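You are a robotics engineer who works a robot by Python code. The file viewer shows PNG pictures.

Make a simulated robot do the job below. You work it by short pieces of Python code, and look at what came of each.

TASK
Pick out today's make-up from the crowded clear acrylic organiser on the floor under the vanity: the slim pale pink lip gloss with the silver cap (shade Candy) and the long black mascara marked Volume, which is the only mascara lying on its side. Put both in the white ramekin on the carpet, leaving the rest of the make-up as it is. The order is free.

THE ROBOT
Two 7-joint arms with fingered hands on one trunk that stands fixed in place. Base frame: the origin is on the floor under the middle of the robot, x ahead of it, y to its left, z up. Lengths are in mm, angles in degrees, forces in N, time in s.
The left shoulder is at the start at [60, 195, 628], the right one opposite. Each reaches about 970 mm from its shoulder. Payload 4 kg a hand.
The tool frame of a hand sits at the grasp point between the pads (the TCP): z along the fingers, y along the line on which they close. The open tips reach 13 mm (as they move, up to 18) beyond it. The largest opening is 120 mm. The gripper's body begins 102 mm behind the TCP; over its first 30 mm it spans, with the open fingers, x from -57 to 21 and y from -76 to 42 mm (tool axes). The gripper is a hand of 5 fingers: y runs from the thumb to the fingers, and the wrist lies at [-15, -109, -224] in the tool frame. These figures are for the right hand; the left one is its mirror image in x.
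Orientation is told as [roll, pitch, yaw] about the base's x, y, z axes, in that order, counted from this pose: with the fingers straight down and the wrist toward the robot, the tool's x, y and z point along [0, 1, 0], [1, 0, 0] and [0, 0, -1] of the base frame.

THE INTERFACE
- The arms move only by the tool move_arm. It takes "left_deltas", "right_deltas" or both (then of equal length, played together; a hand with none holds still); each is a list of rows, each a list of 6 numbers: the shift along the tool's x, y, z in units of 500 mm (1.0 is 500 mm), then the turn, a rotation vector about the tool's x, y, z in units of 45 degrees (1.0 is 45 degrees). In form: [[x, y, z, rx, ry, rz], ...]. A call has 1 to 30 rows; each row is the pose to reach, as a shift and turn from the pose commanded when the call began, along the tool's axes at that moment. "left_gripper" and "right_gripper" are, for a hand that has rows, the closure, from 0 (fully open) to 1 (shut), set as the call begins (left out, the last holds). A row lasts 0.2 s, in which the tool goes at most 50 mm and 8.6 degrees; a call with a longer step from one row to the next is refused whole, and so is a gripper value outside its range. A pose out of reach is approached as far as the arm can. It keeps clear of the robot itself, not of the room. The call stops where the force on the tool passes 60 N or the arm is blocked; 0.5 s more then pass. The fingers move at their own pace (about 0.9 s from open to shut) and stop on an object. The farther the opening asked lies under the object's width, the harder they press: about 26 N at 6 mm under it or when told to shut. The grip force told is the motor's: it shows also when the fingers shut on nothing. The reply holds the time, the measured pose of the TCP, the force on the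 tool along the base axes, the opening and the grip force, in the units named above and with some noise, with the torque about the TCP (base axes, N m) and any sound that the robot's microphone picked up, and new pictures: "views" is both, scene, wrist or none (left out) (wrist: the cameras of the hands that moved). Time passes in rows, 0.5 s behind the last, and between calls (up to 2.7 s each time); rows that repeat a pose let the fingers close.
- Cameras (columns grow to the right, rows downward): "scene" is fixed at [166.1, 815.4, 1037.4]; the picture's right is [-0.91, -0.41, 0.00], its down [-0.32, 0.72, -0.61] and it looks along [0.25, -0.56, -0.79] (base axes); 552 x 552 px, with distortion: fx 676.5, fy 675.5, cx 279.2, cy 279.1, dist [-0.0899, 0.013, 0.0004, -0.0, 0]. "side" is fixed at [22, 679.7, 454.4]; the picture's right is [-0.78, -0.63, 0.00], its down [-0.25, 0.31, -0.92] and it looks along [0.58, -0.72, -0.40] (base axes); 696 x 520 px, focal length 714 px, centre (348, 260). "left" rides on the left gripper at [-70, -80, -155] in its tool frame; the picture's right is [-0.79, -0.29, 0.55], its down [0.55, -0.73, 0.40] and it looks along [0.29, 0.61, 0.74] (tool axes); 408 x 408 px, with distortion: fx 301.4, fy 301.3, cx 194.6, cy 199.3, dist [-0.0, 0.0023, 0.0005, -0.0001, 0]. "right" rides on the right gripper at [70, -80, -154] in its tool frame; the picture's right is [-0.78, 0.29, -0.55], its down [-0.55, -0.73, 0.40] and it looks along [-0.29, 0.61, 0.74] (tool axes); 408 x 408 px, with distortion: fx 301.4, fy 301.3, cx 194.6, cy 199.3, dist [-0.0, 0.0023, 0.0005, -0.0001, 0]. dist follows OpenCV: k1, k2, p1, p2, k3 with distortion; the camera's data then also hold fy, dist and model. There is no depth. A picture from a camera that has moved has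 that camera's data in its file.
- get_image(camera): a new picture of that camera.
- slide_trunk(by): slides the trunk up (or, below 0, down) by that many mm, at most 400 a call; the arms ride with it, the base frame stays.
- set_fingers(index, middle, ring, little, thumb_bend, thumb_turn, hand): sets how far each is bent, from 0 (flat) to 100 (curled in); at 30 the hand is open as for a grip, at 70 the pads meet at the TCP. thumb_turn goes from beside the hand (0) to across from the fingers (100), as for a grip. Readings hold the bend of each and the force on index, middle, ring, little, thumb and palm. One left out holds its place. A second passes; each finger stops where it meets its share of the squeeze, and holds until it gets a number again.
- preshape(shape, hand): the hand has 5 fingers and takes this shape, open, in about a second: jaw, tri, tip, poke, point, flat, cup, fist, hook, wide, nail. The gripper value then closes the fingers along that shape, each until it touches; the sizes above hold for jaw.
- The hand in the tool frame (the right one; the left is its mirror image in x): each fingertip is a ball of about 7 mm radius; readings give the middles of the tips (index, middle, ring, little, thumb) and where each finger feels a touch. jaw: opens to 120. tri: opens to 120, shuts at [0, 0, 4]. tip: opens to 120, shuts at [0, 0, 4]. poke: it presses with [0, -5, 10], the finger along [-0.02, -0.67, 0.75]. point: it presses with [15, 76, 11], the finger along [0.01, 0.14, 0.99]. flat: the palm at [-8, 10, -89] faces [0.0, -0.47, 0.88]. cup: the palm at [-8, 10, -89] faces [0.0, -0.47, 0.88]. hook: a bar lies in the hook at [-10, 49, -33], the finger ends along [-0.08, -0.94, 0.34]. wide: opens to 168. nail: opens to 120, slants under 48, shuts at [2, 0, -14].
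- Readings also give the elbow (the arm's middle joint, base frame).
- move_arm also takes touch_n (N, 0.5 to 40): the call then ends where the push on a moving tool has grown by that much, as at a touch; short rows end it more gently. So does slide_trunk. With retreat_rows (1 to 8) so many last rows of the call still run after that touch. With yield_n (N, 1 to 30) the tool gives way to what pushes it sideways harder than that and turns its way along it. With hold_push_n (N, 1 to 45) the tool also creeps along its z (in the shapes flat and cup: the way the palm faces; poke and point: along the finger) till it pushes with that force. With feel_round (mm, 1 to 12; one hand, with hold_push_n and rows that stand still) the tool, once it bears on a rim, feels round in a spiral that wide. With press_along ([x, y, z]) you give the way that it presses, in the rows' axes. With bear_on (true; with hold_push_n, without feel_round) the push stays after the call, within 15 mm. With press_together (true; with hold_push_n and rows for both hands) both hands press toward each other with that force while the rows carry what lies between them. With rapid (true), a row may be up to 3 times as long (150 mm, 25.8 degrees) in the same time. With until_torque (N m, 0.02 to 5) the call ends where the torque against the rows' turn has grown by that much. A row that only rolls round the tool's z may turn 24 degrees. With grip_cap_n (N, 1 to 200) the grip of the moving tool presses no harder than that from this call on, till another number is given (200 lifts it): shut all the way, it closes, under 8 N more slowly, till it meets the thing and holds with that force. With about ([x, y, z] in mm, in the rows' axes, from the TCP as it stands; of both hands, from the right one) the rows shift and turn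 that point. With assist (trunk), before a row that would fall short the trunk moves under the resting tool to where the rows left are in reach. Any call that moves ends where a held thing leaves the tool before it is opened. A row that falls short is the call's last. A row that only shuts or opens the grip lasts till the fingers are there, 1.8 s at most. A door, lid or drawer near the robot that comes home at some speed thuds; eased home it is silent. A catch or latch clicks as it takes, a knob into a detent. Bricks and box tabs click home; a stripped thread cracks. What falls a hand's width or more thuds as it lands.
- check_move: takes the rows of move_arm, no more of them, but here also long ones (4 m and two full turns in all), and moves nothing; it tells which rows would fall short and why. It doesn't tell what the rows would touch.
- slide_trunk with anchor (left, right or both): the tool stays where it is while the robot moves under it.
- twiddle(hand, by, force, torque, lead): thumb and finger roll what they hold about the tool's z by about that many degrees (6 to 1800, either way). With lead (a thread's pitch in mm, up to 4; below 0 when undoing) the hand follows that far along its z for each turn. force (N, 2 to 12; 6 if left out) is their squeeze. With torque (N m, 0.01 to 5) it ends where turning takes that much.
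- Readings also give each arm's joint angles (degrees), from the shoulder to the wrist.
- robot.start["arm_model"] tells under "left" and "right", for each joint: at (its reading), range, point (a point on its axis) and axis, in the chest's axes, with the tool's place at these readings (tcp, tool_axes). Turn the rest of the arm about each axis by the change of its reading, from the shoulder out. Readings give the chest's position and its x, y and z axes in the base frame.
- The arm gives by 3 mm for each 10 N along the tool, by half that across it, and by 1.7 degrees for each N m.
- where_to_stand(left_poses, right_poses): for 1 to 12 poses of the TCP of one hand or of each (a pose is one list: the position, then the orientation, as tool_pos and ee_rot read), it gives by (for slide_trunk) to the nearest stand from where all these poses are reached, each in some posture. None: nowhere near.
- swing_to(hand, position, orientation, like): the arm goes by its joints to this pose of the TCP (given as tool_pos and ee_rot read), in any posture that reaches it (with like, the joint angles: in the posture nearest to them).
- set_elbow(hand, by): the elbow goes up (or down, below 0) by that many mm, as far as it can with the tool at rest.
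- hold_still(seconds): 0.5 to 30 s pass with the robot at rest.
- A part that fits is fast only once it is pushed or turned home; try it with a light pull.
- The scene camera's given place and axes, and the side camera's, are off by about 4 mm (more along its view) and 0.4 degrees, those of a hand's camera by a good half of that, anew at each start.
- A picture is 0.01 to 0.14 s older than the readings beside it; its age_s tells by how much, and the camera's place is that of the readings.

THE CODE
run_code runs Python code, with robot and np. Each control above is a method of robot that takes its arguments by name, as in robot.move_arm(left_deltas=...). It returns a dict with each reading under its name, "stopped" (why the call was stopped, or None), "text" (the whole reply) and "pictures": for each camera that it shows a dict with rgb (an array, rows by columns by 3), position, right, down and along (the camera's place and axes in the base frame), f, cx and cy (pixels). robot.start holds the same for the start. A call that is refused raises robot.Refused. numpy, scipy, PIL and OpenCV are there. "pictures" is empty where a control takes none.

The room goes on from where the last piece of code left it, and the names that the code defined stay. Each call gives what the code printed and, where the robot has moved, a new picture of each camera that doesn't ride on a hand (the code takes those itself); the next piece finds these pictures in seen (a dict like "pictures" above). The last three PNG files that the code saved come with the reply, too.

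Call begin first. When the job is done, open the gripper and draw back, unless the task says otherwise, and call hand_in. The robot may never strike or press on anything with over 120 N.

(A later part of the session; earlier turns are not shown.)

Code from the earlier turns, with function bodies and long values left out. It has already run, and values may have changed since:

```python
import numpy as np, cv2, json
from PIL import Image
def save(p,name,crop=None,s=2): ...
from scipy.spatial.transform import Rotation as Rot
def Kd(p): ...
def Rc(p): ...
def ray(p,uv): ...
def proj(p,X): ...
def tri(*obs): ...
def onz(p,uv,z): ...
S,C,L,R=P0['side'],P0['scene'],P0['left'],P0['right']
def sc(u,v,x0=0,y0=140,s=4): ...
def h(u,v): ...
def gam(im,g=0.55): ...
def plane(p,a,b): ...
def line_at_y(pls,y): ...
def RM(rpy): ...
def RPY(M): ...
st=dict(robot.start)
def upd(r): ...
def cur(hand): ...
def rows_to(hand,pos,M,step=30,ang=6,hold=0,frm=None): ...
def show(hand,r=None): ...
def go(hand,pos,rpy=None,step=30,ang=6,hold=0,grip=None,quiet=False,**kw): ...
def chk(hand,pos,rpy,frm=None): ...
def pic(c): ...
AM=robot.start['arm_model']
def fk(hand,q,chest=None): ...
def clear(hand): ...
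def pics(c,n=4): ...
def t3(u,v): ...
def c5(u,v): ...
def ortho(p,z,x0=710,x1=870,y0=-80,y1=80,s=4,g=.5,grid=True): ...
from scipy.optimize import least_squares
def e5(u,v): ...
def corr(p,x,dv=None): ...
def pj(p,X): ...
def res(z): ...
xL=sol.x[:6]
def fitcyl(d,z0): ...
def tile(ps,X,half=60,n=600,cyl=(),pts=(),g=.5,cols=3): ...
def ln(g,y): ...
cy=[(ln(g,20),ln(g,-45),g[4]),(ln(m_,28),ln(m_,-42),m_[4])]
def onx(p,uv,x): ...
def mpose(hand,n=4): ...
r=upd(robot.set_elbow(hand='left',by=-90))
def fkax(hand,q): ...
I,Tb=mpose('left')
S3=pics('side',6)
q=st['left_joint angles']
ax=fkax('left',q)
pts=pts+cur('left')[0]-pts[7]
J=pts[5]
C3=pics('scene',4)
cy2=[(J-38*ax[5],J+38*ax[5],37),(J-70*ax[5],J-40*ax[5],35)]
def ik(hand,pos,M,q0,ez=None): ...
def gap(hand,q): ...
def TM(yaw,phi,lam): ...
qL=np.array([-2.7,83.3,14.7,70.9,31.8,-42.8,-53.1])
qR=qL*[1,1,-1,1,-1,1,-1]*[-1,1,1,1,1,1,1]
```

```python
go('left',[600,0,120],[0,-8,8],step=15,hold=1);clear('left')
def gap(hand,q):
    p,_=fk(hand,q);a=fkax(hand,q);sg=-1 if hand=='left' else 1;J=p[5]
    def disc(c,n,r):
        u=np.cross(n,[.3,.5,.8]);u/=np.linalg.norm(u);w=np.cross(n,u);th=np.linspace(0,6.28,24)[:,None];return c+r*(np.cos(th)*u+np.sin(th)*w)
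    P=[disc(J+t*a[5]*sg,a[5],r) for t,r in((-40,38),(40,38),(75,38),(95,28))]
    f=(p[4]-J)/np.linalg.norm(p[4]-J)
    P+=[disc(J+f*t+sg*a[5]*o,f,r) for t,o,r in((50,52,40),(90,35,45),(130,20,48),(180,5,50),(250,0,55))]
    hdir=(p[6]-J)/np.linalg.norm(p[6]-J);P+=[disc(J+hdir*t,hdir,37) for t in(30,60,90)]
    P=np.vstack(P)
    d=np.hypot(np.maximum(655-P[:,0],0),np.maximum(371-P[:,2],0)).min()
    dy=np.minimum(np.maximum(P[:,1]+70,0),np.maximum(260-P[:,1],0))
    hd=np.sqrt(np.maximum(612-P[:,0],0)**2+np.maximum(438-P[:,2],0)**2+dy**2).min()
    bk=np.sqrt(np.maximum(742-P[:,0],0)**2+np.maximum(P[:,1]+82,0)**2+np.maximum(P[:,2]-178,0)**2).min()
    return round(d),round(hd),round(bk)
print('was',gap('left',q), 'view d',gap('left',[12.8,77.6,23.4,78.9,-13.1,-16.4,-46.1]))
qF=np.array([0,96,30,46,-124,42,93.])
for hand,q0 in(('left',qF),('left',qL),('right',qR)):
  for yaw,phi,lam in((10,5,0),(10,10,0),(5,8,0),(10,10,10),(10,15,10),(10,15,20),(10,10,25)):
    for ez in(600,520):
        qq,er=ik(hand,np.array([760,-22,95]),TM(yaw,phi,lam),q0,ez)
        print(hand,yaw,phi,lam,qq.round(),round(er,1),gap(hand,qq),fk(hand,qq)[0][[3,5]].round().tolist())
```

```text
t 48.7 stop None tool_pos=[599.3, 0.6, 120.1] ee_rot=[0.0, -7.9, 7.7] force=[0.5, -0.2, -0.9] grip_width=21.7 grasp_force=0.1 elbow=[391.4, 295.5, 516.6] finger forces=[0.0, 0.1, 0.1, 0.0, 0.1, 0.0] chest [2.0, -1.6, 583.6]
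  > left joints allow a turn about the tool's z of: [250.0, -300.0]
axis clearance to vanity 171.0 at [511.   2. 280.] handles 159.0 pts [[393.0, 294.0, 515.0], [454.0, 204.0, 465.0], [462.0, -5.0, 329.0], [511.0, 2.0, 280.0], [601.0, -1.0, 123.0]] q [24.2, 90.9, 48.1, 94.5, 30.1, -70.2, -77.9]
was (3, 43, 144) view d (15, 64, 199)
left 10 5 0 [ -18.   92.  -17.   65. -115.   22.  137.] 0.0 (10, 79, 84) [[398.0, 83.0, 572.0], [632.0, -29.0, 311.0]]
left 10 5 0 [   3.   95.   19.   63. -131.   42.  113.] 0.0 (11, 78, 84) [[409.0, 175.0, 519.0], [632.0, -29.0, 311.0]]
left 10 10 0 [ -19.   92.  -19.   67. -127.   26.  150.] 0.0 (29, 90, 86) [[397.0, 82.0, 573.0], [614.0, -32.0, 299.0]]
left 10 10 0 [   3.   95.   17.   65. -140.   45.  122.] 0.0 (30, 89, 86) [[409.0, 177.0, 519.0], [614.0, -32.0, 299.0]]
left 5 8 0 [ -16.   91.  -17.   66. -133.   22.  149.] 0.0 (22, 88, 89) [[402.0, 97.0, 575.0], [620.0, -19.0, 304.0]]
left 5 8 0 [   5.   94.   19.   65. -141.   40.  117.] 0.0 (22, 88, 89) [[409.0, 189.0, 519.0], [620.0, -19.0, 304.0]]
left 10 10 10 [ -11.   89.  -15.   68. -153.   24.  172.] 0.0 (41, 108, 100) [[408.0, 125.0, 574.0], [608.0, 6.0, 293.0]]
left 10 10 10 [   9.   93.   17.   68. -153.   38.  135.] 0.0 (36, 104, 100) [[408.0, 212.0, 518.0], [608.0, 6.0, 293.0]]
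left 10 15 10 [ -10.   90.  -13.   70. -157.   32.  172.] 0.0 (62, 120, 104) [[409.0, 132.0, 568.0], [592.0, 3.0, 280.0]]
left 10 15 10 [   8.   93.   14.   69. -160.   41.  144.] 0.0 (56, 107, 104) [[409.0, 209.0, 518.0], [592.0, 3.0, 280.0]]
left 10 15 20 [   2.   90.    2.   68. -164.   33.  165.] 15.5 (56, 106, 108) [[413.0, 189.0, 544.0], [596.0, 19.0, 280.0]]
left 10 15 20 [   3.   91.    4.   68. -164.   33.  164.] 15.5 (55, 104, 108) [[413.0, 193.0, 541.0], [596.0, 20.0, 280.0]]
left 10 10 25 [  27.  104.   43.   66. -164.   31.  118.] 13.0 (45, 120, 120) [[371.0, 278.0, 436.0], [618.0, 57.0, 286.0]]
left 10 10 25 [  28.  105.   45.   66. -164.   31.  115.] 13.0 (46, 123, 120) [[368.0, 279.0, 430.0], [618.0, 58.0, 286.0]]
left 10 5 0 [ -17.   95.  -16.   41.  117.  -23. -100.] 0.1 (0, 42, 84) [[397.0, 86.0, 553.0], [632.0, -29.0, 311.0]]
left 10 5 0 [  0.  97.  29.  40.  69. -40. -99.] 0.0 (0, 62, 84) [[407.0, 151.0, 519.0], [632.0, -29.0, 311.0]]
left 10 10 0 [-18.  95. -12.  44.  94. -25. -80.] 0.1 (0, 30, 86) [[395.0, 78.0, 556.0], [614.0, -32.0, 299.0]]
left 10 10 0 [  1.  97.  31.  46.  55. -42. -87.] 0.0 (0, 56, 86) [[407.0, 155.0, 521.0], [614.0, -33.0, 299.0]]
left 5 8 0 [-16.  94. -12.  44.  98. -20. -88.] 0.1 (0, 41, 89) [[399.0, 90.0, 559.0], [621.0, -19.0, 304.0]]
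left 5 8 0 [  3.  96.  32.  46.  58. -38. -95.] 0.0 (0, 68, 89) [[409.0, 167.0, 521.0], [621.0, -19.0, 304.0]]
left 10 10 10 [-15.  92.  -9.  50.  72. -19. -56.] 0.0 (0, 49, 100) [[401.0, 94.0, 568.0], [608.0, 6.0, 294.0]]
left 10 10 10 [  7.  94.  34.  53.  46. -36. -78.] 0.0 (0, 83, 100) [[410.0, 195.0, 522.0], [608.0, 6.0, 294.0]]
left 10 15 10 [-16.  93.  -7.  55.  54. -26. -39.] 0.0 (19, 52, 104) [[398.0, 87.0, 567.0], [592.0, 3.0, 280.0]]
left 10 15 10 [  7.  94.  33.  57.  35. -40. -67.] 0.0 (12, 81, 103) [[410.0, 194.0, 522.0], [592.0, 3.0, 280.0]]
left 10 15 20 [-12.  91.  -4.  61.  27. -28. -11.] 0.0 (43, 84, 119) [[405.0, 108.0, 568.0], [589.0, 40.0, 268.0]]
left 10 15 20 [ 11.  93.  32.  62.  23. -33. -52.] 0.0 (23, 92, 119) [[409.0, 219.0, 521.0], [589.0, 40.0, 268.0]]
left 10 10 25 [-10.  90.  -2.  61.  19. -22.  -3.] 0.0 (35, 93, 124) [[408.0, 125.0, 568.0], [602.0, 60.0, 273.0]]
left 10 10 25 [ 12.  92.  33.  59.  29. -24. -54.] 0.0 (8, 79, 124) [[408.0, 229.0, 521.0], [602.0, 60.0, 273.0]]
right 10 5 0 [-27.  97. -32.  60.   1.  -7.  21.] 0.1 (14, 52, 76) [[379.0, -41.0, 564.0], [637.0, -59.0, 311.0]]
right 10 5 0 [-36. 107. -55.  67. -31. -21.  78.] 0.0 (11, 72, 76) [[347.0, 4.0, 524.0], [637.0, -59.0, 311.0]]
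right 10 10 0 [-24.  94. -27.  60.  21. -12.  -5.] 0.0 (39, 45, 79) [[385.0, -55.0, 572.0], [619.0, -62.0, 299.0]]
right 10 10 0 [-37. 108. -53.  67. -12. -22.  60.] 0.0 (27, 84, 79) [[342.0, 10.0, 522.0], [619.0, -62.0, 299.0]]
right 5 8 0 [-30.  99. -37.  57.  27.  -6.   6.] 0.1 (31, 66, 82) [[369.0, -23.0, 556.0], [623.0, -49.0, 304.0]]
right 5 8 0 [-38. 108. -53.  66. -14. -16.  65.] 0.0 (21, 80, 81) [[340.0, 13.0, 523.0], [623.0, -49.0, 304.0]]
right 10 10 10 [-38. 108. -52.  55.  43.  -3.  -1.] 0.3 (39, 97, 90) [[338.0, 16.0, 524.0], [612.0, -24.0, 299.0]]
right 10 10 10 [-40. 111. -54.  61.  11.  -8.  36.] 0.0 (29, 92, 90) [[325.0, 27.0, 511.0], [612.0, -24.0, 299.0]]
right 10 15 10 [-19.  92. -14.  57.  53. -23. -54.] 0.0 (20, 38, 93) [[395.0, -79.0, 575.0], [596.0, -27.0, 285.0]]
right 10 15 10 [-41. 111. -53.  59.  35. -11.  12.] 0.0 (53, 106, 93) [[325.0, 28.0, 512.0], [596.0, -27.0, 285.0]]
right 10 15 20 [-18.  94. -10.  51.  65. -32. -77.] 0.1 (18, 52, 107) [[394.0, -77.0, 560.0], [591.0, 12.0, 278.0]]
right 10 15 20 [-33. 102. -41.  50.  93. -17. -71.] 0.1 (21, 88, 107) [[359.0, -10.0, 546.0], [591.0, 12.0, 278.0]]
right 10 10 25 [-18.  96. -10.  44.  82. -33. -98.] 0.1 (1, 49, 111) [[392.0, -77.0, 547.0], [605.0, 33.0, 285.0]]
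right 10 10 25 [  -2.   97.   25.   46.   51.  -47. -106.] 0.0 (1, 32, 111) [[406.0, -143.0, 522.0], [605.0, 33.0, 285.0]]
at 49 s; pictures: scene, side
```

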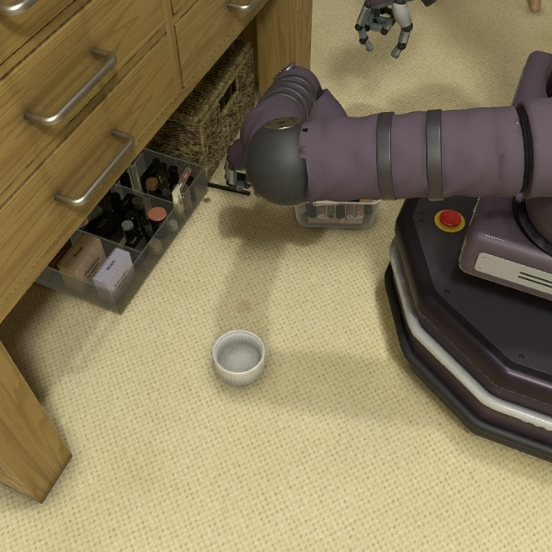

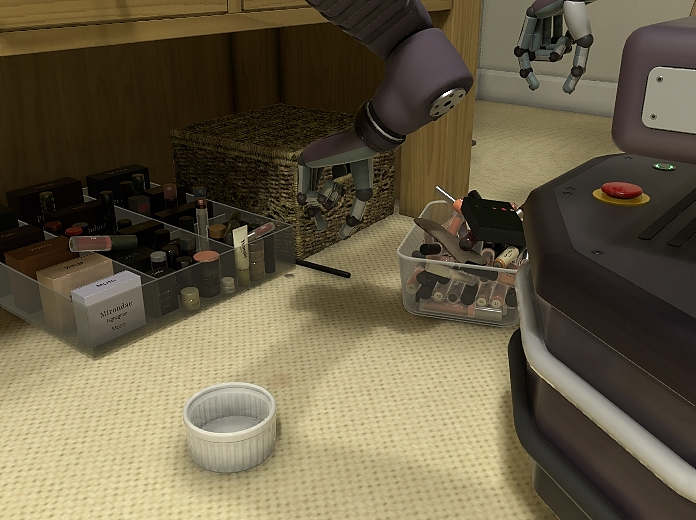

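```python
def handpts(hand):
    s=1 if hand=='right' else -1;P=[]
    def cap(a,b,r,n=6):
        for t in np.linspace(0,1,n):P.append(list(np.array(a)*(1-t)+np.array(b)*t)+[r])
    for x in(-44,-28,-10,10):cap((x*.7-4.5,-40,-138),(x,30,-100),14)
    for x,dz in((-11,0),(-27,-8),(-43,-17)):
        cap((x,34,-100),(x,32,-50+dz/2),9);cap((x,32,-50+dz/2),(x*.9,5,-36+dz),9);cap((x*.9,5,-36+dz),(x*.85,-8,-57+dz),8)
    cap((6,36,-100),(4,46,-50),9);cap((4,46,-50),(1,32,-18),9)
    cap((0,-40,-110),(0,-45,-60),14);cap((0,-45,-60),(0,-32,-16),10)
    cap((-15,-55,-152),(-15,-67,-168),36);cap((70,-80,-154),(-15,-60,-160),10);P.append([70,-85,-160,20])
    P=np.array(P,float);P[:,0]*=s;return P
def handgap(hand,pos,M):
    H=handpts(hand);P=pos+H[:,:3]@M.T;r=H[:,3]
    bk=(np.sqrt(np.maximum(742-P[:,0],0)**2+np.maximum(P[:,1]+80,0)**2+np.maximum(P[:,2]-180,0)**2)-r).min()
    o=[]
    for x,y,z,R_ in((746,26,97,7),(746,42,97,7),(875,-2,103,8),(866,27,85,10),(812,22,76,12),(900,-25,103,10)):
        o.append((np.hypot(np.maximum(np.hypot(P[:,0]-x,P[:,1]-y)-R_,0),np.maximum(P[:,2]-z,0))-r).min())
    return round(bk),round(min(o))
qRF=qF*[-1,1,-1,1,-1,1,-1]
for hand,q0 in(('left',qF),('right',qR),('right',qRF)):
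  for yaw,phi,lam in((40,10,20),(40,15,25),(40,20,30),(40,10,35),(30,15,15),(30,20,20),(40,25,20),(30,25,10)):
    M=TM(yaw,phi,lam);pos=np.array([807,-12,79.])
    for ez in(600,500):
        qq,er=ik(hand,pos+[0,0,20],M,q0,ez)
        print(hand,yaw,phi,lam,qq.round(),round(er,1),gap(hand,qq),handgap(hand,pos,M),fk(hand,qq)[0][[3,5]].round().tolist())
print(handgap('left',np.array([760,-22,79.]),TM(10,10,5)))
```

```text
left 40 10 20 [ -19.   99.  -21.   56. -109.   30.  167.] 0.1 (34, 86, 63) (35, 17) [[390.0, 71.0, 534.0], [639.0, -34.0, 285.0]]
left 40 10 20 [  -1.  100.   13.   53. -132.   46.  151.] 0.0 (33, 102, 63) (35, 17) [[401.0, 146.0, 497.0], [639.0, -34.0, 285.0]]
left 40 15 25 [  -7.   98.   -4.   57. -135.   43.  172.] 0.1 (59, 120, 66) (36, 11) [[402.0, 124.0, 517.0], [618.0, -29.0, 264.0]]
left 40 15 25 [  -1.  100.    8.   56. -142.   48.  164.] 0.0 (59, 124, 66) (36, 11) [[402.0, 151.0, 497.0], [618.0, -29.0, 264.0]]
left 40 20 30 [   2.  102.    9.   56. -155.   52.  172.] 0.2 (87, 143, 73) (38, 6) [[398.0, 162.0, 481.0], [600.0, -23.0, 240.0]]
left 40 20 30 [   2.  102.    9.   56. -155.   52.  172.] 0.0 (87, 143, 73) (38, 6) [[398.0, 162.0, 480.0], [600.0, -23.0, 240.0]]
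left 40 10 35 [  10.  100.   18.   58. -161.   44.  172.] 0.3 (69, 115, 85) (43, 5) [[398.0, 203.0, 476.0], [612.0, 7.0, 255.0]]
left 40 10 35 [  10.  100.   19.   58. -161.   45.  172.] 0.1 (69, 115, 85) (43, 5) [[398.0, 203.0, 475.0], [611.0, 7.0, 255.0]]
left 30 15 15 [ -19.   99.  -24.   57. -120.   29.  168.] 0.1 (42, 93, 65) (34, 22) [[391.0, 73.0, 536.0], [632.0, -29.0, 279.0]]
left 30 15 15 [  -0.  100.   11.   54. -139.   45.  147.] 0.0 (40, 109, 64) (34, 22) [[402.0, 153.0, 498.0], [632.0, -29.0, 279.0]]
left 30 20 20 [  -8.   98.   -9.   58. -142.   41.  172.] 0.1 (67, 126, 71) (41, 18) [[402.0, 122.0, 521.0], [613.0, -20.0, 258.0]]
left 30 20 20 [   0.   99.    7.   57. -150.   47.  161.] 0.0 (66, 132, 71) (41, 18) [[403.0, 159.0, 497.0], [613.0, -20.0, 257.0]]
left 40 25 20 [ -19.  104.  -20.   53. -118.   46.  172.] 0.2 (84, 105, 55) (28, 11) [[380.0, 61.0, 504.0], [607.0, -61.0, 242.0]]
left 40 25 20 [ -12.  104.   -7.   52. -129.   52.  166.] 0.0 (83, 115, 55) (28, 11) [[388.0, 92.0, 493.0], [607.0, -62.0, 242.0]]
left 30 25 10 [ -22.  104.  -25.   54. -114.   40.  162.] 0.2 (71, 98, 53) (26, 22) [[377.0, 51.0, 511.0], [615.0, -61.0, 253.0]]
left 30 25 10 [ -10.  103.   -4.   51. -130.   50.  152.] 0.0 (69, 113, 53) (26, 22) [[391.0, 100.0, 495.0], [615.0, -61.0, 253.0]]
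right 40 10 20 [-18.  97. -20.  50.  -2. -11. -23.] 0.1 (26, 32, 51) (25, 16) [[392.0, -78.0, 542.0], [656.0, -57.0, 295.0]]
right 40 10 20 [-30. 109. -53.  54. -21. -23.  33.] 0.0 (21, 76, 51) (25, 16) [[358.0, -23.0, 501.0], [656.0, -57.0, 295.0]]
right 40 15 25 [-16.  96. -13.  52.  12. -20. -46.] 0.1 (30, 37, 53) (30, 18) [[397.0, -90.0, 545.0], [633.0, -52.0, 276.0]]
right 40 15 25 [-31. 110. -49.  54.   2. -24.   9.] 0.0 (43, 96, 53) (30, 18) [[352.0, -13.0, 499.0], [633.0, -52.0, 276.0]]
right 40 20 30 [-14.  97.  -8.  54.  13. -30. -52.] 0.1 (52, 50, 58) (38, 19) [[398.0, -96.0, 539.0], [613.0, -46.0, 254.0]]
right 40 20 30 [-31. 109. -44.  53.  19. -28. -13.] 0.0 (74, 109, 58) (38, 19) [[352.0, -13.0, 499.0], [613.0, -46.0, 254.0]]
right 40 10 35 [-16.  98. -11.  43.  46. -19. -88.] 0.1 (9, 43, 71) (43, 14) [[392.0, -82.0, 534.0], [625.0, -13.0, 272.0]]
right 40 10 35 [-33. 112. -52.  44.  41. -11. -33.] 0.1 (59, 114, 71) (43, 14) [[342.0, -3.0, 490.0], [625.0, -13.0, 272.0]]
right 30 15 15 [-17.  97. -17.  48.  17. -13. -34.] 0.1 (17, 29, 51) (24, 21) [[394.0, -84.0, 542.0], [645.0, -55.0, 286.0]]
right 30 15 15 [-30. 110. -51.  53.  -5. -21.  28.] 0.0 (31, 86, 51) (24, 21) [[355.0, -18.0, 500.0], [645.0, -55.0, 286.0]]
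right 30 20 20 [-15.  96. -10.  51.  21. -24. -47.] 0.1 (31, 41, 56) (31, 22) [[397.0, -94.0, 542.0], [624.0, -46.0, 267.0]]
right 30 20 20 [-31. 110. -47.  51.  18. -22.   2.] 0.0 (57, 102, 55) (31, 22) [[351.0, -12.0, 499.0], [624.0, -46.0, 267.0]]
right 40 25 20 [-10.  95.  -8.  58. -10. -33. -28.] 0.1 (57, 46, 44) (12, 23) [[404.0, -122.0, 539.0], [622.0, -86.0, 251.0]]
right 40 25 20 [-27. 108. -43.  56.  -1. -38.   8.] 0.0 (71, 91, 44) (12, 23) [[365.0, -35.0, 501.0], [622.0, -86.0, 251.0]]
right 30 25 10 [-10.  95.  -8.  57.  -7. -29. -19.] 0.1 (49, 42, 42) (5, 25) [[405.0, -122.0, 541.0], [628.0, -87.0, 258.0]]
right 30 25 10 [-27. 108. -44.  56.  -2. -34.  20.] 0.0 (62, 87, 42) (5, 25) [[365.0, -36.0, 501.0], [628.0, -87.0, 258.0]]
right 40 10 20 [ -13.   97.  -20.   37.   78.    4. -107.] 0.1 (0, 0, 51) (25, 16) [[401.0, -108.0, 536.0], [656.0, -57.0, 295.0]]
right 40 10 20 [-27. 110. -71.  38. 121.  21. -95.] 0.0 (0, 28, 51) (25, 16) [[369.0, -40.0, 504.0], [656.0, -57.0, 295.0]]
right 40 15 25 [ -16.   97.  -37.   49.  154.   19. -169.] 0.1 (3, 16, 53) (30, 18) [[400.0, -102.0, 544.0], [633.0, -52.0, 276.0]]
right 40 15 25 [ -31.  112.  -75.   48.  152.   23. -121.] 0.0 (0, 42, 53) (30, 18) [[357.0, -20.0, 502.0], [633.0, -52.0, 276.0]]
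right 40 20 30 [ -19.   99.  -43.   52.  164.   27. -172.] 10.5 (17, 29, 51) (38, 19) [[395.0, -87.0, 539.0], [623.0, -57.0, 262.0]]
right 40 20 30 [ -19.   99.  -43.   52.  164.   27. -172.] 10.5 (17, 29, 51) (38, 19) [[395.0, -87.0, 539.0], [623.0, -57.0, 262.0]]
right 40 10 35 [-16.  98.  -9.  43.  45. -20. -90.] 0.1 (8, 41, 71) (43, 14) [[394.0, -86.0, 534.0], [625.0, -13.0, 272.0]]
right 40 10 35 [-30. 108. -42.  43.  48. -12. -53.] 0.0 (46, 93, 71) (43, 14) [[358.0, -19.0, 508.0], [625.0, -13.0, 272.0]]
right 30 15 15 [ -15.   96.  -34.   44.  139.   12. -146.] 0.1 (0, 5, 51) (24, 21) [[402.0, -109.0, 542.0], [645.0, -55.0, 286.0]]
right 30 15 15 [-29. 110. -74.  43. 137.  19. -96.] 0.0 (0, 35, 51) (24, 21) [[363.0, -30.0, 504.0], [645.0, -55.0, 286.0]]
right 30 20 20 [ -32.  111.  -73.   52.  164.   22. -123.] 1.2 (5, 47, 55) (31, 22) [[355.0, -16.0, 504.0], [625.0, -46.0, 269.0]]
right 30 20 20 [ -34.  115.  -80.   52.  164.   22. -114.] 0.2 (10, 54, 55) (31, 22) [[344.0, -5.0, 490.0], [624.0, -46.0, 267.0]]
right 40 25 20 [ -12.   97.  -36.   51.  154.   33. -167.] 0.1 (18, 30, 44) (12, 23) [[403.0, -122.0, 534.0], [622.0, -86.0, 251.0]]
right 40 25 20 [ -23.  105.  -59.   53.  164.   36. -146.] 0.0 (18, 39, 44) (12, 23) [[382.0, -62.0, 518.0], [622.0, -86.0, 251.0]]
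right 30 25 10 [ -12.   97.  -35.   50.  152.   29. -154.] 0.1 (13, 26, 42) (5, 25) [[404.0, -124.0, 536.0], [628.0, -87.0, 258.0]]
right 30 25 10 [ -26.  108.  -69.   52.  164.   34. -124.] 0.0 (7, 36, 42) (5, 25) [[372.0, -45.0, 507.0], [628.0, -87.0, 258.0]]
(45, 19)
at 49 s; pictures: none, as the robot has not moved
```

```python
pos=np.array([520,150,190.]);M=RM([0,15,-5])
qn=np.array(st['left_joint angles'])
q1,e1=ik('left',pos,M,qn,650)
q2,e2=ik('left',pos,M,np.r_[q1[:4],-130,15,110],650)
print(q1.round(),e1,q2.round(),e2)
for t in np.linspace(0,1,7):
    qq=q1*(1-t)+q2*t;p,Mq=fk('left',qq);print(p[7].round(),RPY(Mq).round(),p[5].round(),p[3].round(),gap('left',qq))
chk('left',pos,M)
```

```text
[  39.   63.   43.  106.   72.  -45. -115.] 0.006003548963486377 [  41.   61.   34.  125. -131.   46.   93.] 0.0015746102930478143
[520. 150. 193.] [ 0. 15. -5.] [475. 169. 437.] [329. 414. 649.] (84, 67, 357)
[583. 115. 200.] [-14.  -5.  -6.] [466. 194. 405.] [328. 416. 649.] (101, 83, 355)
[576.  63. 221.] [-29. -10. -15.] [473. 217. 388.] [327. 418. 650.] (101, 102, 359)
[519.  43. 221.] [-38.  -1. -27.] [488. 227. 386.] [325. 419. 650.] (107, 103, 354)
[470.  70. 202.] [-35.  15. -34.] [500. 219. 398.] [324. 421. 650.] (100, 71, 349)
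[469. 118. 183.] [-18.  26. -24.] [497. 198. 418.] [322. 423. 650.] (108, 88, 351)
[520. 150. 193.] [-0. 15. -5.] [474. 169. 437.] [321. 424. 651.] (113, 110, 357)
every row is in reach
left fingertips at the last pose, as now bent (base frame): [[535.0, 148.0, 180.0], [526.0, 157.0, 246.0], [528.0, 173.0, 255.0], [531.0, 186.0, 263.0], [500.0, 151.0, 192.0]]
at 49 s; pictures: scene, side
```

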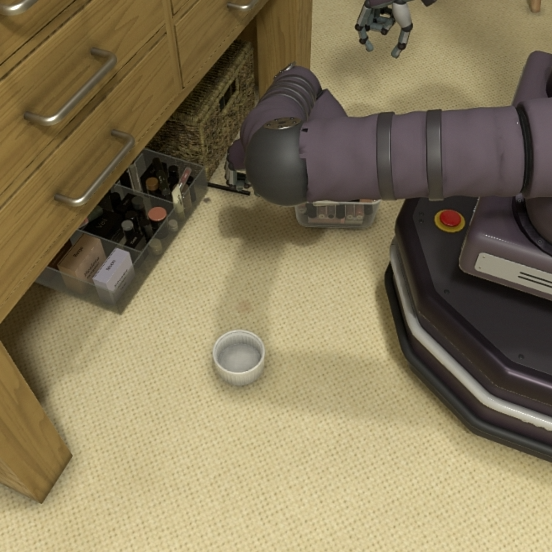

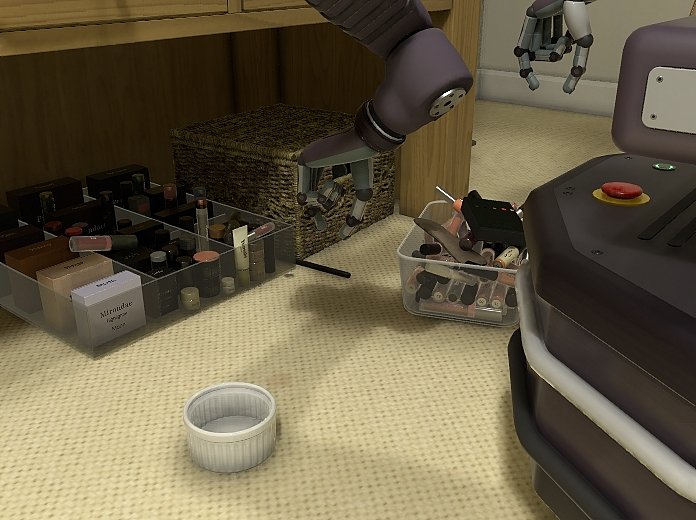

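```python
go('left',[520,150,190],[0,15,-5],step=25,hold=1);q1=np.array(st['left_joint angles']);print(q1,gap('left',q1))
q2,e2=ik('left',np.array([520,150,190.]),RM([0,15,-5]),np.r_[q1[:4],q1[4]-190,-q1[5],q1[6]+200],st['left_elbow'][2]);print(q2.round(),e2)
ok=True
for t in np.linspace(0,1,7):
    qq=q1*(1-t)+q2*t;p,Mq=fk('left',qq);g_=gap('left',qq);print(p[7].round(),g_);ok&=min(g_)>45
if ok:
    r=upd(robot.swing_to(hand='left',position=[520,150,190],orientation=[0,15,-5],like=q2.tolist()));show('left',r);print(st['left_joint angles'])
for yaw in(0,20,40):
    qq,er=ik('left',np.array([480,295,30.]),TM(yaw,0,0),q2);print(qq.round(),er,fk('left',qq)[0][[3,5]].round())
```

```text
t 51.5 stop None tool_pos=[519.3, 149.5, 189.1] ee_rot=[-0.2, 14.6, -4.7] force=[-0.4, 0.4, -0.2] grip_width=21.7 grasp_force=0.1 elbow=[321.6, 433.3, 622.3] finger forces=[0.0, 0.0, 0.0, 0.0, 0.0, 0.0] chest [0.8, 0.7, 582.6]
  > left joints allow a turn about the tool's z of: [30.0, -320.0]
[  43.6   66.5   48.9  106.3   68.8  -49.8 -115.6] (88, 69, 359)
[  45.   65.   40.  125. -130.   51.   88.] 0.0013850237690029553
[519. 150. 192.] (88, 69, 359)
[592. 107. 206.] (103, 85, 353)
[584.  47. 234.] (100, 105, 357)
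[522.  22. 236.] (107, 110, 349)
[467.  50. 210.] (103, 77, 345)
[465. 106. 185.] (109, 90, 349)
[520. 150. 193.] (113, 110, 357)
t 56.7 stop None tool_pos=[520.6, 150.0, 190.6] ee_rot=[0.1, 15.0, -5.2] force=[0.1, 0.8, 0.2] grip_width=21.7 grasp_force=0.1 elbow=[315.3, 436.0, 617.6] finger forces=[0.0, 0.0, 0.0, 0.0, 0.0, 0.0] chest [1.1, -0.1, 584.8]
[44.9, 65.6, 39.4, 124.6, -131.0, 50.8, 88.2]
[ 101.  118.   58.  112. -164.   52.   33.] 10.6646061532869 [[ 32. 415. 310.]
 [380. 325. 260.]]
[  58.   78.   22.  112. -164.   55.  120.] 24.380635396401967 [[261. 479. 523.]
 [409. 264. 271.]]
[  46.   76.   10.  114. -164.   64.  152.] 0.02877166659264505 [[308. 444. 544.]
 [387. 237. 257.]]
at 57 s; pictures: scene, side
```

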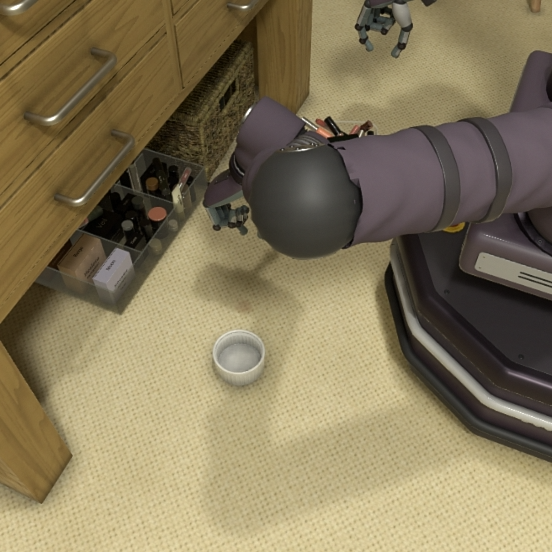

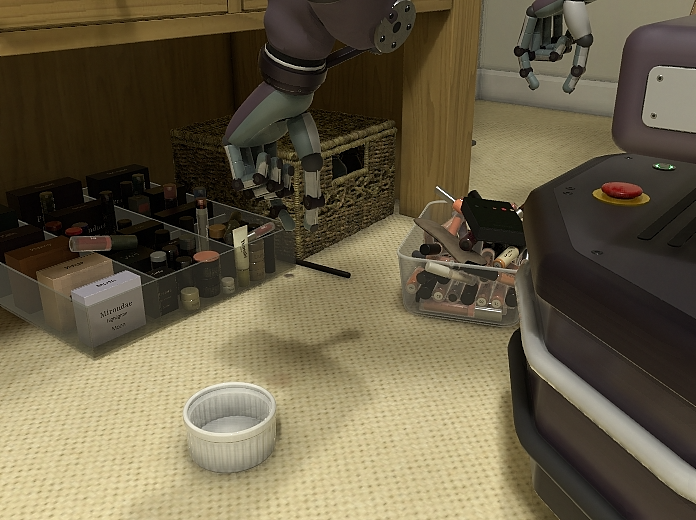

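```python
def rep(hand='left'):
    q=st[hand+'_joint angles'];print('q',q,'gap',gap(hand,q),'hand',handgap(hand,*cur(hand)))
Mg=TM(10,9,0)
go('left',[600,30,150],TM(8,5,0),step=20);rep()
go('left',[690,-24,110],Mg,step=15);rep()
q=np.array(st['left_joint angles']);qq,er=ik('left',np.array([760,-22,100.]),Mg,q,st['left_elbow'][2]);print(qq.round(),er,gap('left',qq))
```

```text
t 58.8 stop None tool_pos=[600.1, 29.7, 150.2] ee_rot=[-0.1, -4.8, 8.3] force=[-0.1, -0.2, -0.2] grip_width=21.7 grasp_force=0.0 elbow=[375.8, 342.9, 518.7] finger forces=[0.0, 0.1, 0.0, 0.1, 0.1, 0.1] chest [1.2, -0.3, 584.8]
  > left joints allow a turn about the tool's z of: [360.0, -90.0]
q [31.3, 87.3, 37.0, 109.2, -156.2, 71.2, 114.8] gap (107, 137, 250) hand (143, 123)
t 61.0 stop None tool_pos=[689.3, -23.4, 109.5] ee_rot=[0.0, -9.0, 10.0] force=[-0.2, -0.1, 0.2] grip_width=21.7 grasp_force=0.1 elbow=[396.4, 247.2, 490.7] finger forces=[0.0, 0.0, 0.1, 0.0, 0.0, 0.0] chest [0.7, 0.2, 582.7]
  > left joints allow a turn about the tool's z of: [130.0, -80.0]
q [17.6, 96.3, 34.4, 83.2, -153.7, 62.9, 116.0] gap (71, 97, 147) hand (52, 49)
[   9.   99.   30.   64. -144.   50.  112.] 0.002027770805622934 (25, 82, 89)
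at 61 s; pictures: scene, side
```

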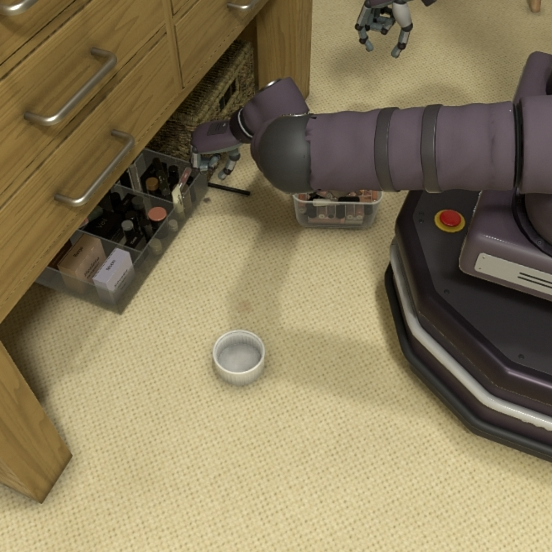

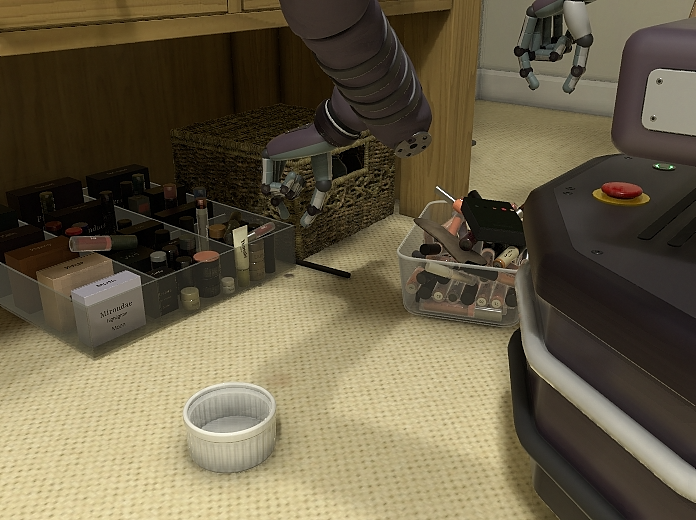

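```python
Mg=TM(10,7,4)
go('left',[730,-23,100],Mg,step=10,grip=0.83);rep()
go('left',[759,-22,97],Mg,step=6,touch_n=4);rep()
I,Tb=mpose('left')
def look(X,half=45,cyl=None,n=650,name='o.png',pts=None):
    global Lp,Sp,Cp
    Lp=corr(pics('left',3),xL);Sp=pics('side',4)
    Image.fromarray(tile([Lp,Sp],X,half,n,cy if cyl is None else cyl,[(I,7),(Tb,8.3)] if pts is None else pts)).save(name)
look([757,-18,82],50,n=800)
```

```text
t 62.4 stop None tool_pos=[729.5, -23.1, 99.6] ee_rot=[-4.0, -6.8, 10.1] force=[0.4, 0.4, 0.0] grip_width=20.7 grasp_force=0.1 elbow=[394.2, 238.6, 478.2] finger forces=[0.0, 0.0, 0.1, 0.0, 0.0, 0.1] chest [0.7, 0.2, 582.7]
  > left joints allow a turn about the tool's z of: [100.0, -60.0]
q [16.5, 98.4, 35.3, 72.8, -150.6, 52.4, 113.0] gap (41, 86, 113) hand (48, 36)
t 64.1 stop None tool_pos=[759.8, -21.7, 98.4] ee_rot=[-3.8, -7.4, 9.6] force=[0.3, -0.1, 0.2] grip_width=20.7 grasp_force=0.0 elbow=[398.6, 213.7, 487.1] finger forces=[0.0, 0.0, 0.0, 0.0, 0.1, 0.1] chest [1.0, 0.2, 581.5]
  > left joints allow a turn about the tool's z of: [80.0, -50.0]
q [12.1, 98.6, 31.9, 64.8, -145.8, 46.4, 112.0] gap (23, 87, 92) hand (46, 38)
pose [759.6, -21.7, 98.0] [-3.8, -7.4, 9.6] index [776.7 -19.6  95.3] thumb [742.5 -25.1  92.8] w 20.7 F [-0.2, 0.3, 0.1] [0.0, 0.1, 0.0, 0.0, 0.0, 0.1]
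at 66 s; pictures: scene, side, o.png
```

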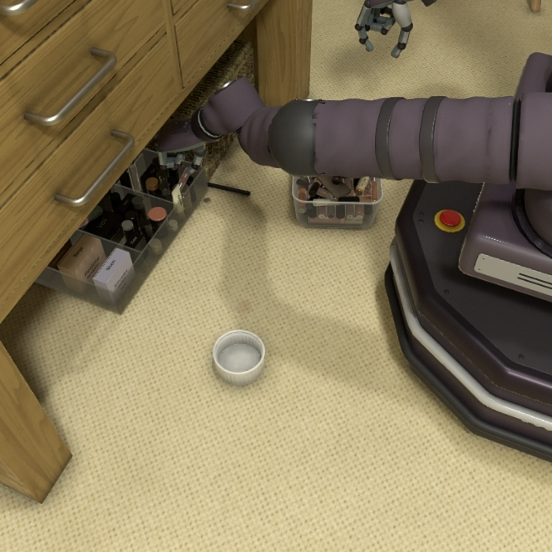

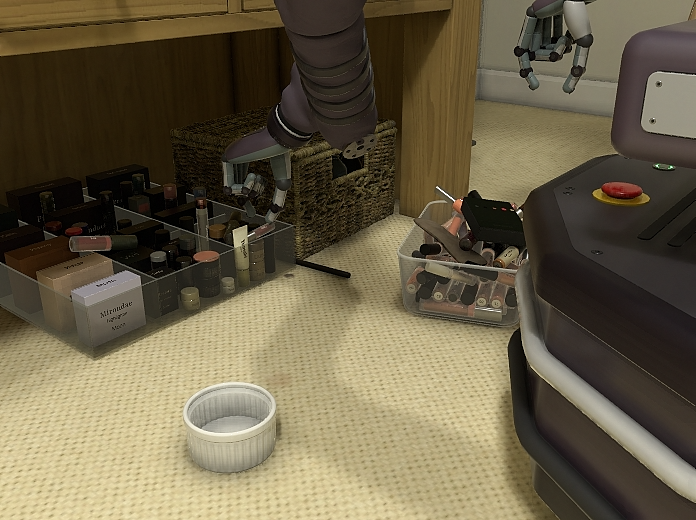

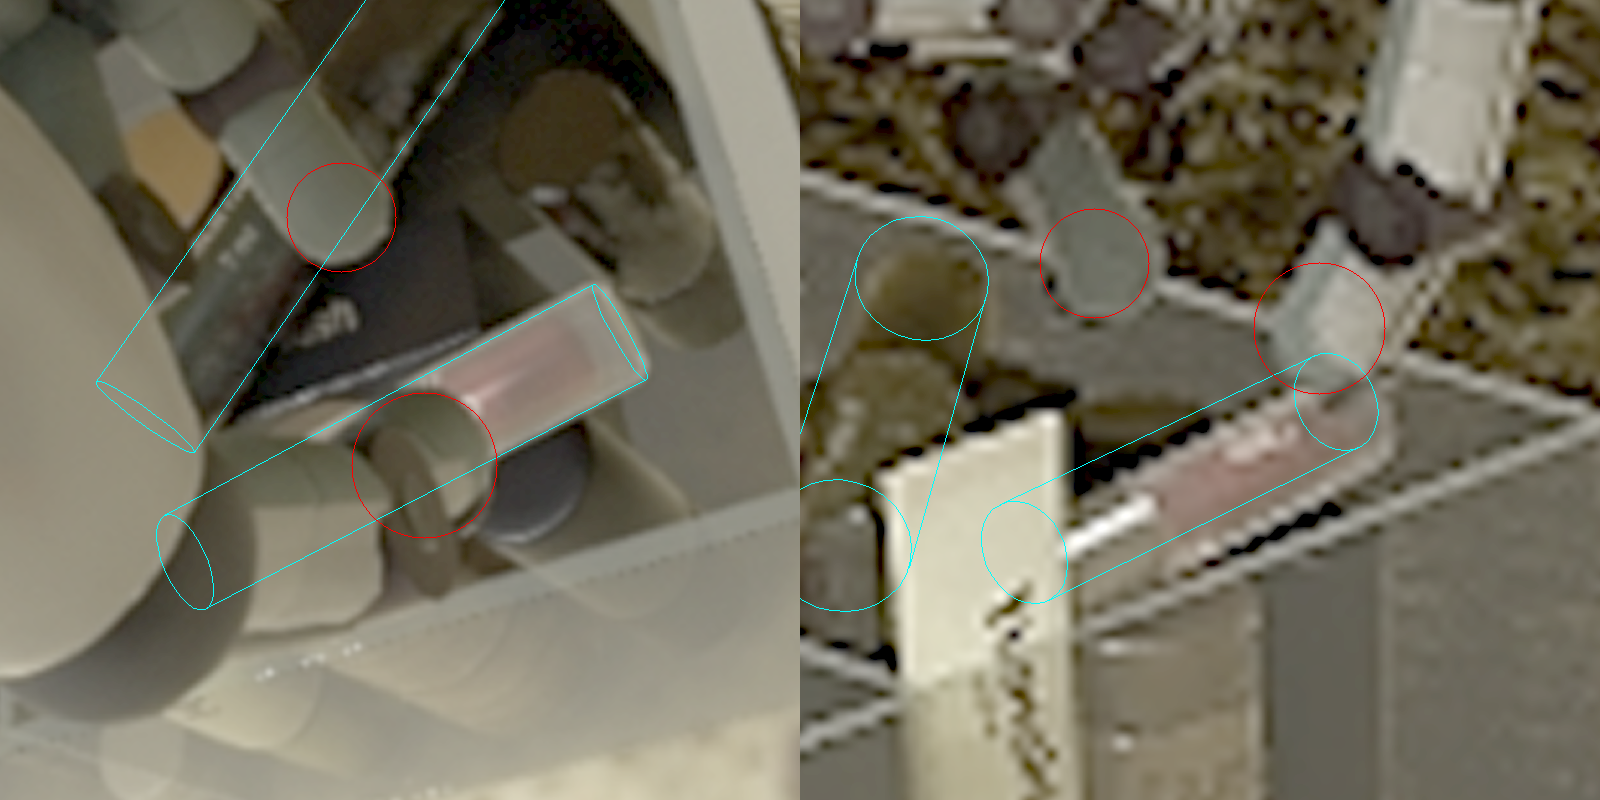

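```python
def rel(d,hand='left',n=1,hold=0,grip=None,rv=(0,0,0),**kw):
    M=cur(hand)[1];dt=M.T@np.array(d,float);rt=M.T@np.array(rv,float)
    rows=[list(dt*i/n/500)+list(rt*i/n/45) for i in range(1,n+1)];rows+=[rows[-1]]*hold
    a={hand+'_deltas':rows}
    if grip is not None:a[hand+'_gripper']=grip
    r=upd(robot.move_arm(**a,**kw))
    ex=[l for l in r['text'].split('\n') if not l.startswith(('left_','right_','t:','trunk travel','chest','left joints'))]
    print(r[hand+'_tool_pos'],'F',r[hand+'_force'],'ff',r[hand+'_finger forces'],'w',r[hand+'_grip_width'],'g',r[hand+'_grasp_force'],r['stopped'] or '',ex)
    return r
for d in [(1,0,-4),(0,0,-3),(0,0,-2),(0,0,-2),(0,0,-1.5),(0,0,-1.5)]:
    r=rel(d,hold=1)
    if max(r['left_finger forces'])>0.35 or np.linalg.norm(r['left_force'])>2.5:break
I,Tb=mpose('left',3);rep()
look([757,-18,78],45,n=800)
```

```text
[760.6, -21.8, 93.5] F [-0.4, -0.1, 0.2] ff [0.0, 0.1, 0.1, 0.1, 0.1, 0.0] w 20.7 g 0.0  []
[760.1, -22.4, 90.2] F [-0.1, 0.8, 0.1] ff [0.0, 0.0, 0.0, 0.1, 0.0, 0.0] w 20.7 g 0.1  []
[761.5, -22.7, 88.3] F [-0.4, -0.6, 1.3] ff [0.0, 0.0, 0.1, 0.1, 0.0, 0.0] w 20.7 g 0.1  []
[760.9, -21.3, 87.1] F [0.5, 0.4, 0.1] ff [0.0, 0.0, 0.0, 0.1, 0.0, 0.0] w 20.7 g 0.0  []
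[761.1, -23.1, 84.6] F [-0.2, 0.5, 0.4] ff [0.0, 0.0, 0.1, 0.1, 0.0, 0.0] w 20.7 g 0.1  []
[760.5, -21.5, 82.7] F [0.2, -0.5, -0.5] ff [0.0, 0.1, 0.0, 0.0, 0.0, 0.1] w 20.7 g 0.1  []
pose [760.53, -21.57, 82.87] [-3.8, -7.4, 9.6] index [777.6 -19.5  80.2] thumb [743.5 -25.   77.7] w 20.7 F [-0.5, 0.1, -0.8] [0.0, 0.0, 0.0, 0.0, 0.0, 0.1]
q [11.7, 100.6, 31.2, 61.9, -146.5, 45.1, 112.4] gap (34, 100, 82) hand (44, 24)
at 71 s; pictures: scene, side, o.png
```

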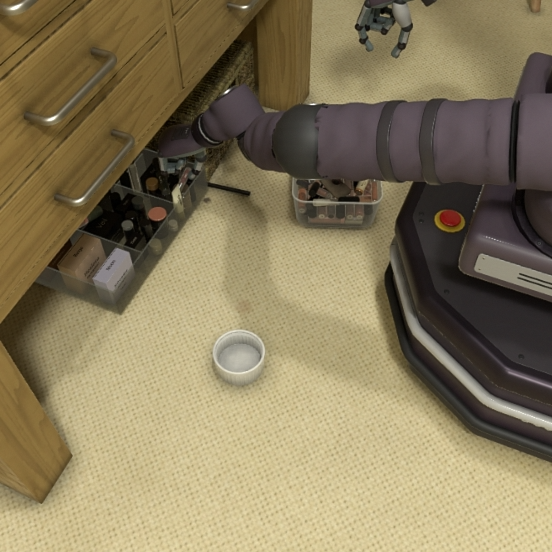

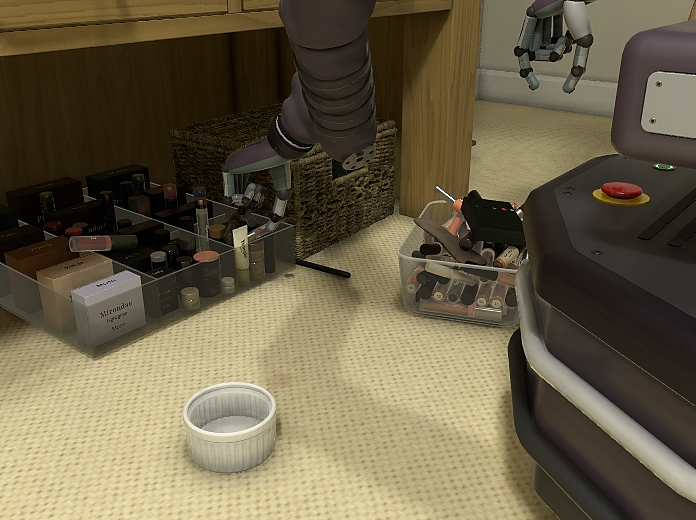

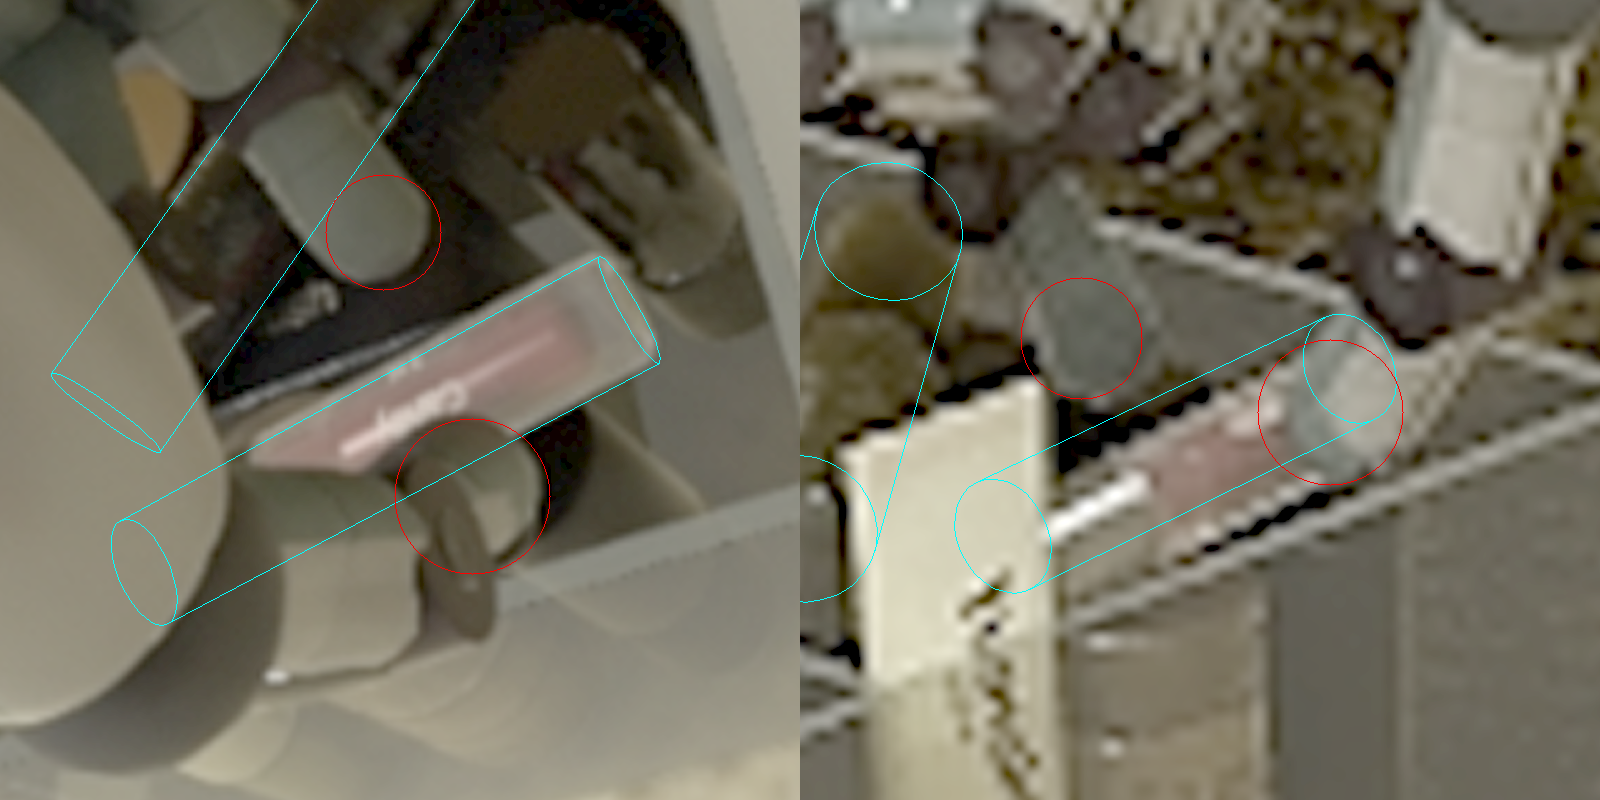

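```python
for i in range(5):
    r=rel((0,0,-1),hold=2)
    if max(r['left_finger forces'])>0.3 or np.linalg.norm(r['left_force'])>2:break
print(r['text'])
I,Tb=mpose('left',3);rep()
look([757,-18,78],45,n=800,pts=[(I,7),(Tb,7.5)])
```

```text
[760.5, -21.6, 82.8] F [-0.8, -0.6, -0.4] ff [0.1, 0.1, 0.0, 0.0, 0.0, 0.1] w 20.7 g 0.0  []
[760.8, -22.2, 81.1] F [0.1, -0.2, -0.5] ff [0.0, 0.0, 0.1, 0.1, 0.0, 0.1] w 20.7 g 0.0  []
[760.0, -21.2, 80.2] F [0.3, -0.1, 0.1] ff [0.0, 0.0, 0.1, 0.0, 0.1, 0.0] w 21.2 g 0.1  []
[760.2, -21.5, 79.3] F [0.7, 0.4, 0.3] ff [0.0, 0.1, 0.0, 0.0, 0.7, 0.0] w 18.7 g 0.1  []
t: 74.6
left_tool_pos: [760.2, -21.5, 79.3]
left_ee_rot: [-3.8, -7.3, 9.5]
left_force: [0.7, 0.4, 0.3]
left_mean force: [0.22, -0.35, 0.77]
left_moment: [-0.03, 0.02, -0.01]
left_grip_width: 18.7
left_grasp_force: 0.1
left_shape: tip
left_bend: [63.0, 93.0, 95.0, 96.0, 64.0, 100.0]
left_finger forces: [0.0, 0.1, 0.0, 0.0, 0.7, 0.0]
left_fingertips: [[-0.5, 16.7, 4.9], [7.6, -7.8, -56.4], [23.4, -10.8, -66.3], [36.9, -9.4, -74.0], [-0.2, -18.6, 3.7]]
left_touch: [-, -, -, -, [-1.0, -23.1, 8.3]]
left_joint angles: [10.9, 100.6, 29.4, 61.1, -145.8, 44.0, 113.6]
left_elbow: [398.6, 204.4, 478.1]
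right_tool_pos: [450.2, -301.3, 285.0]
right_ee_rot: [0.2, 0.0, 0.0]
right_force: [0.5, 0.1, 0.5]
right_mean force: [0.18, -0.15, -0.13]
right_moment: [0.01, 0.01, -0.01]
right_grip_width: 34.1
right_grasp_force: 0.0
right_shape: tip
right_bend: [58.0, 93.0, 95.0, 96.0, 59.0, 100.0]
right_finger forces: [0.0, 0.0, 0.0, 0.0, 0.0, 0.1]
right_fingertips: [[-0.7, 25.3, 4.9], [-9.3, -7.1, -55.4], [-23.9, -10.0, -66.3], [-37.0, -11.0, -72.3], [0.7, -25.5, 3.7]]
right_joint angles: [-15.2, 32.0, -32.0, 142.5, -8.9, -31.2, -4.1]
right_elbow: [267.4, -255.7, 862.6]
left joints allow a turn about the tool's z of: [80.0, -40.0]
trunk travel left (down, up): [-5.0, 585.0]
chest position: [0.7, 0.5, 583.3]
chest axes: [[1.0, 0.0, -0.0023], [0.0, 1.0, 0.0006], [0.0023, -0.0006, 1.0]]
pose [760.37, -21.33, 79.37] [-3.8, -7.4, 9.6] index [777.5 -19.3  76.7] thumb [742.9 -24.6  73.7] w 21.7 F [1.1, 0.2, -0.5] [0.0, 0.0, 0.0, 0.0, 0.6, 0.0]
q [10.9, 100.6, 29.4, 61.0, -145.9, 44.0, 113.7] gap (36, 103, 81) hand (44, 20)
at 76 s; pictures: scene, side, o.png
```

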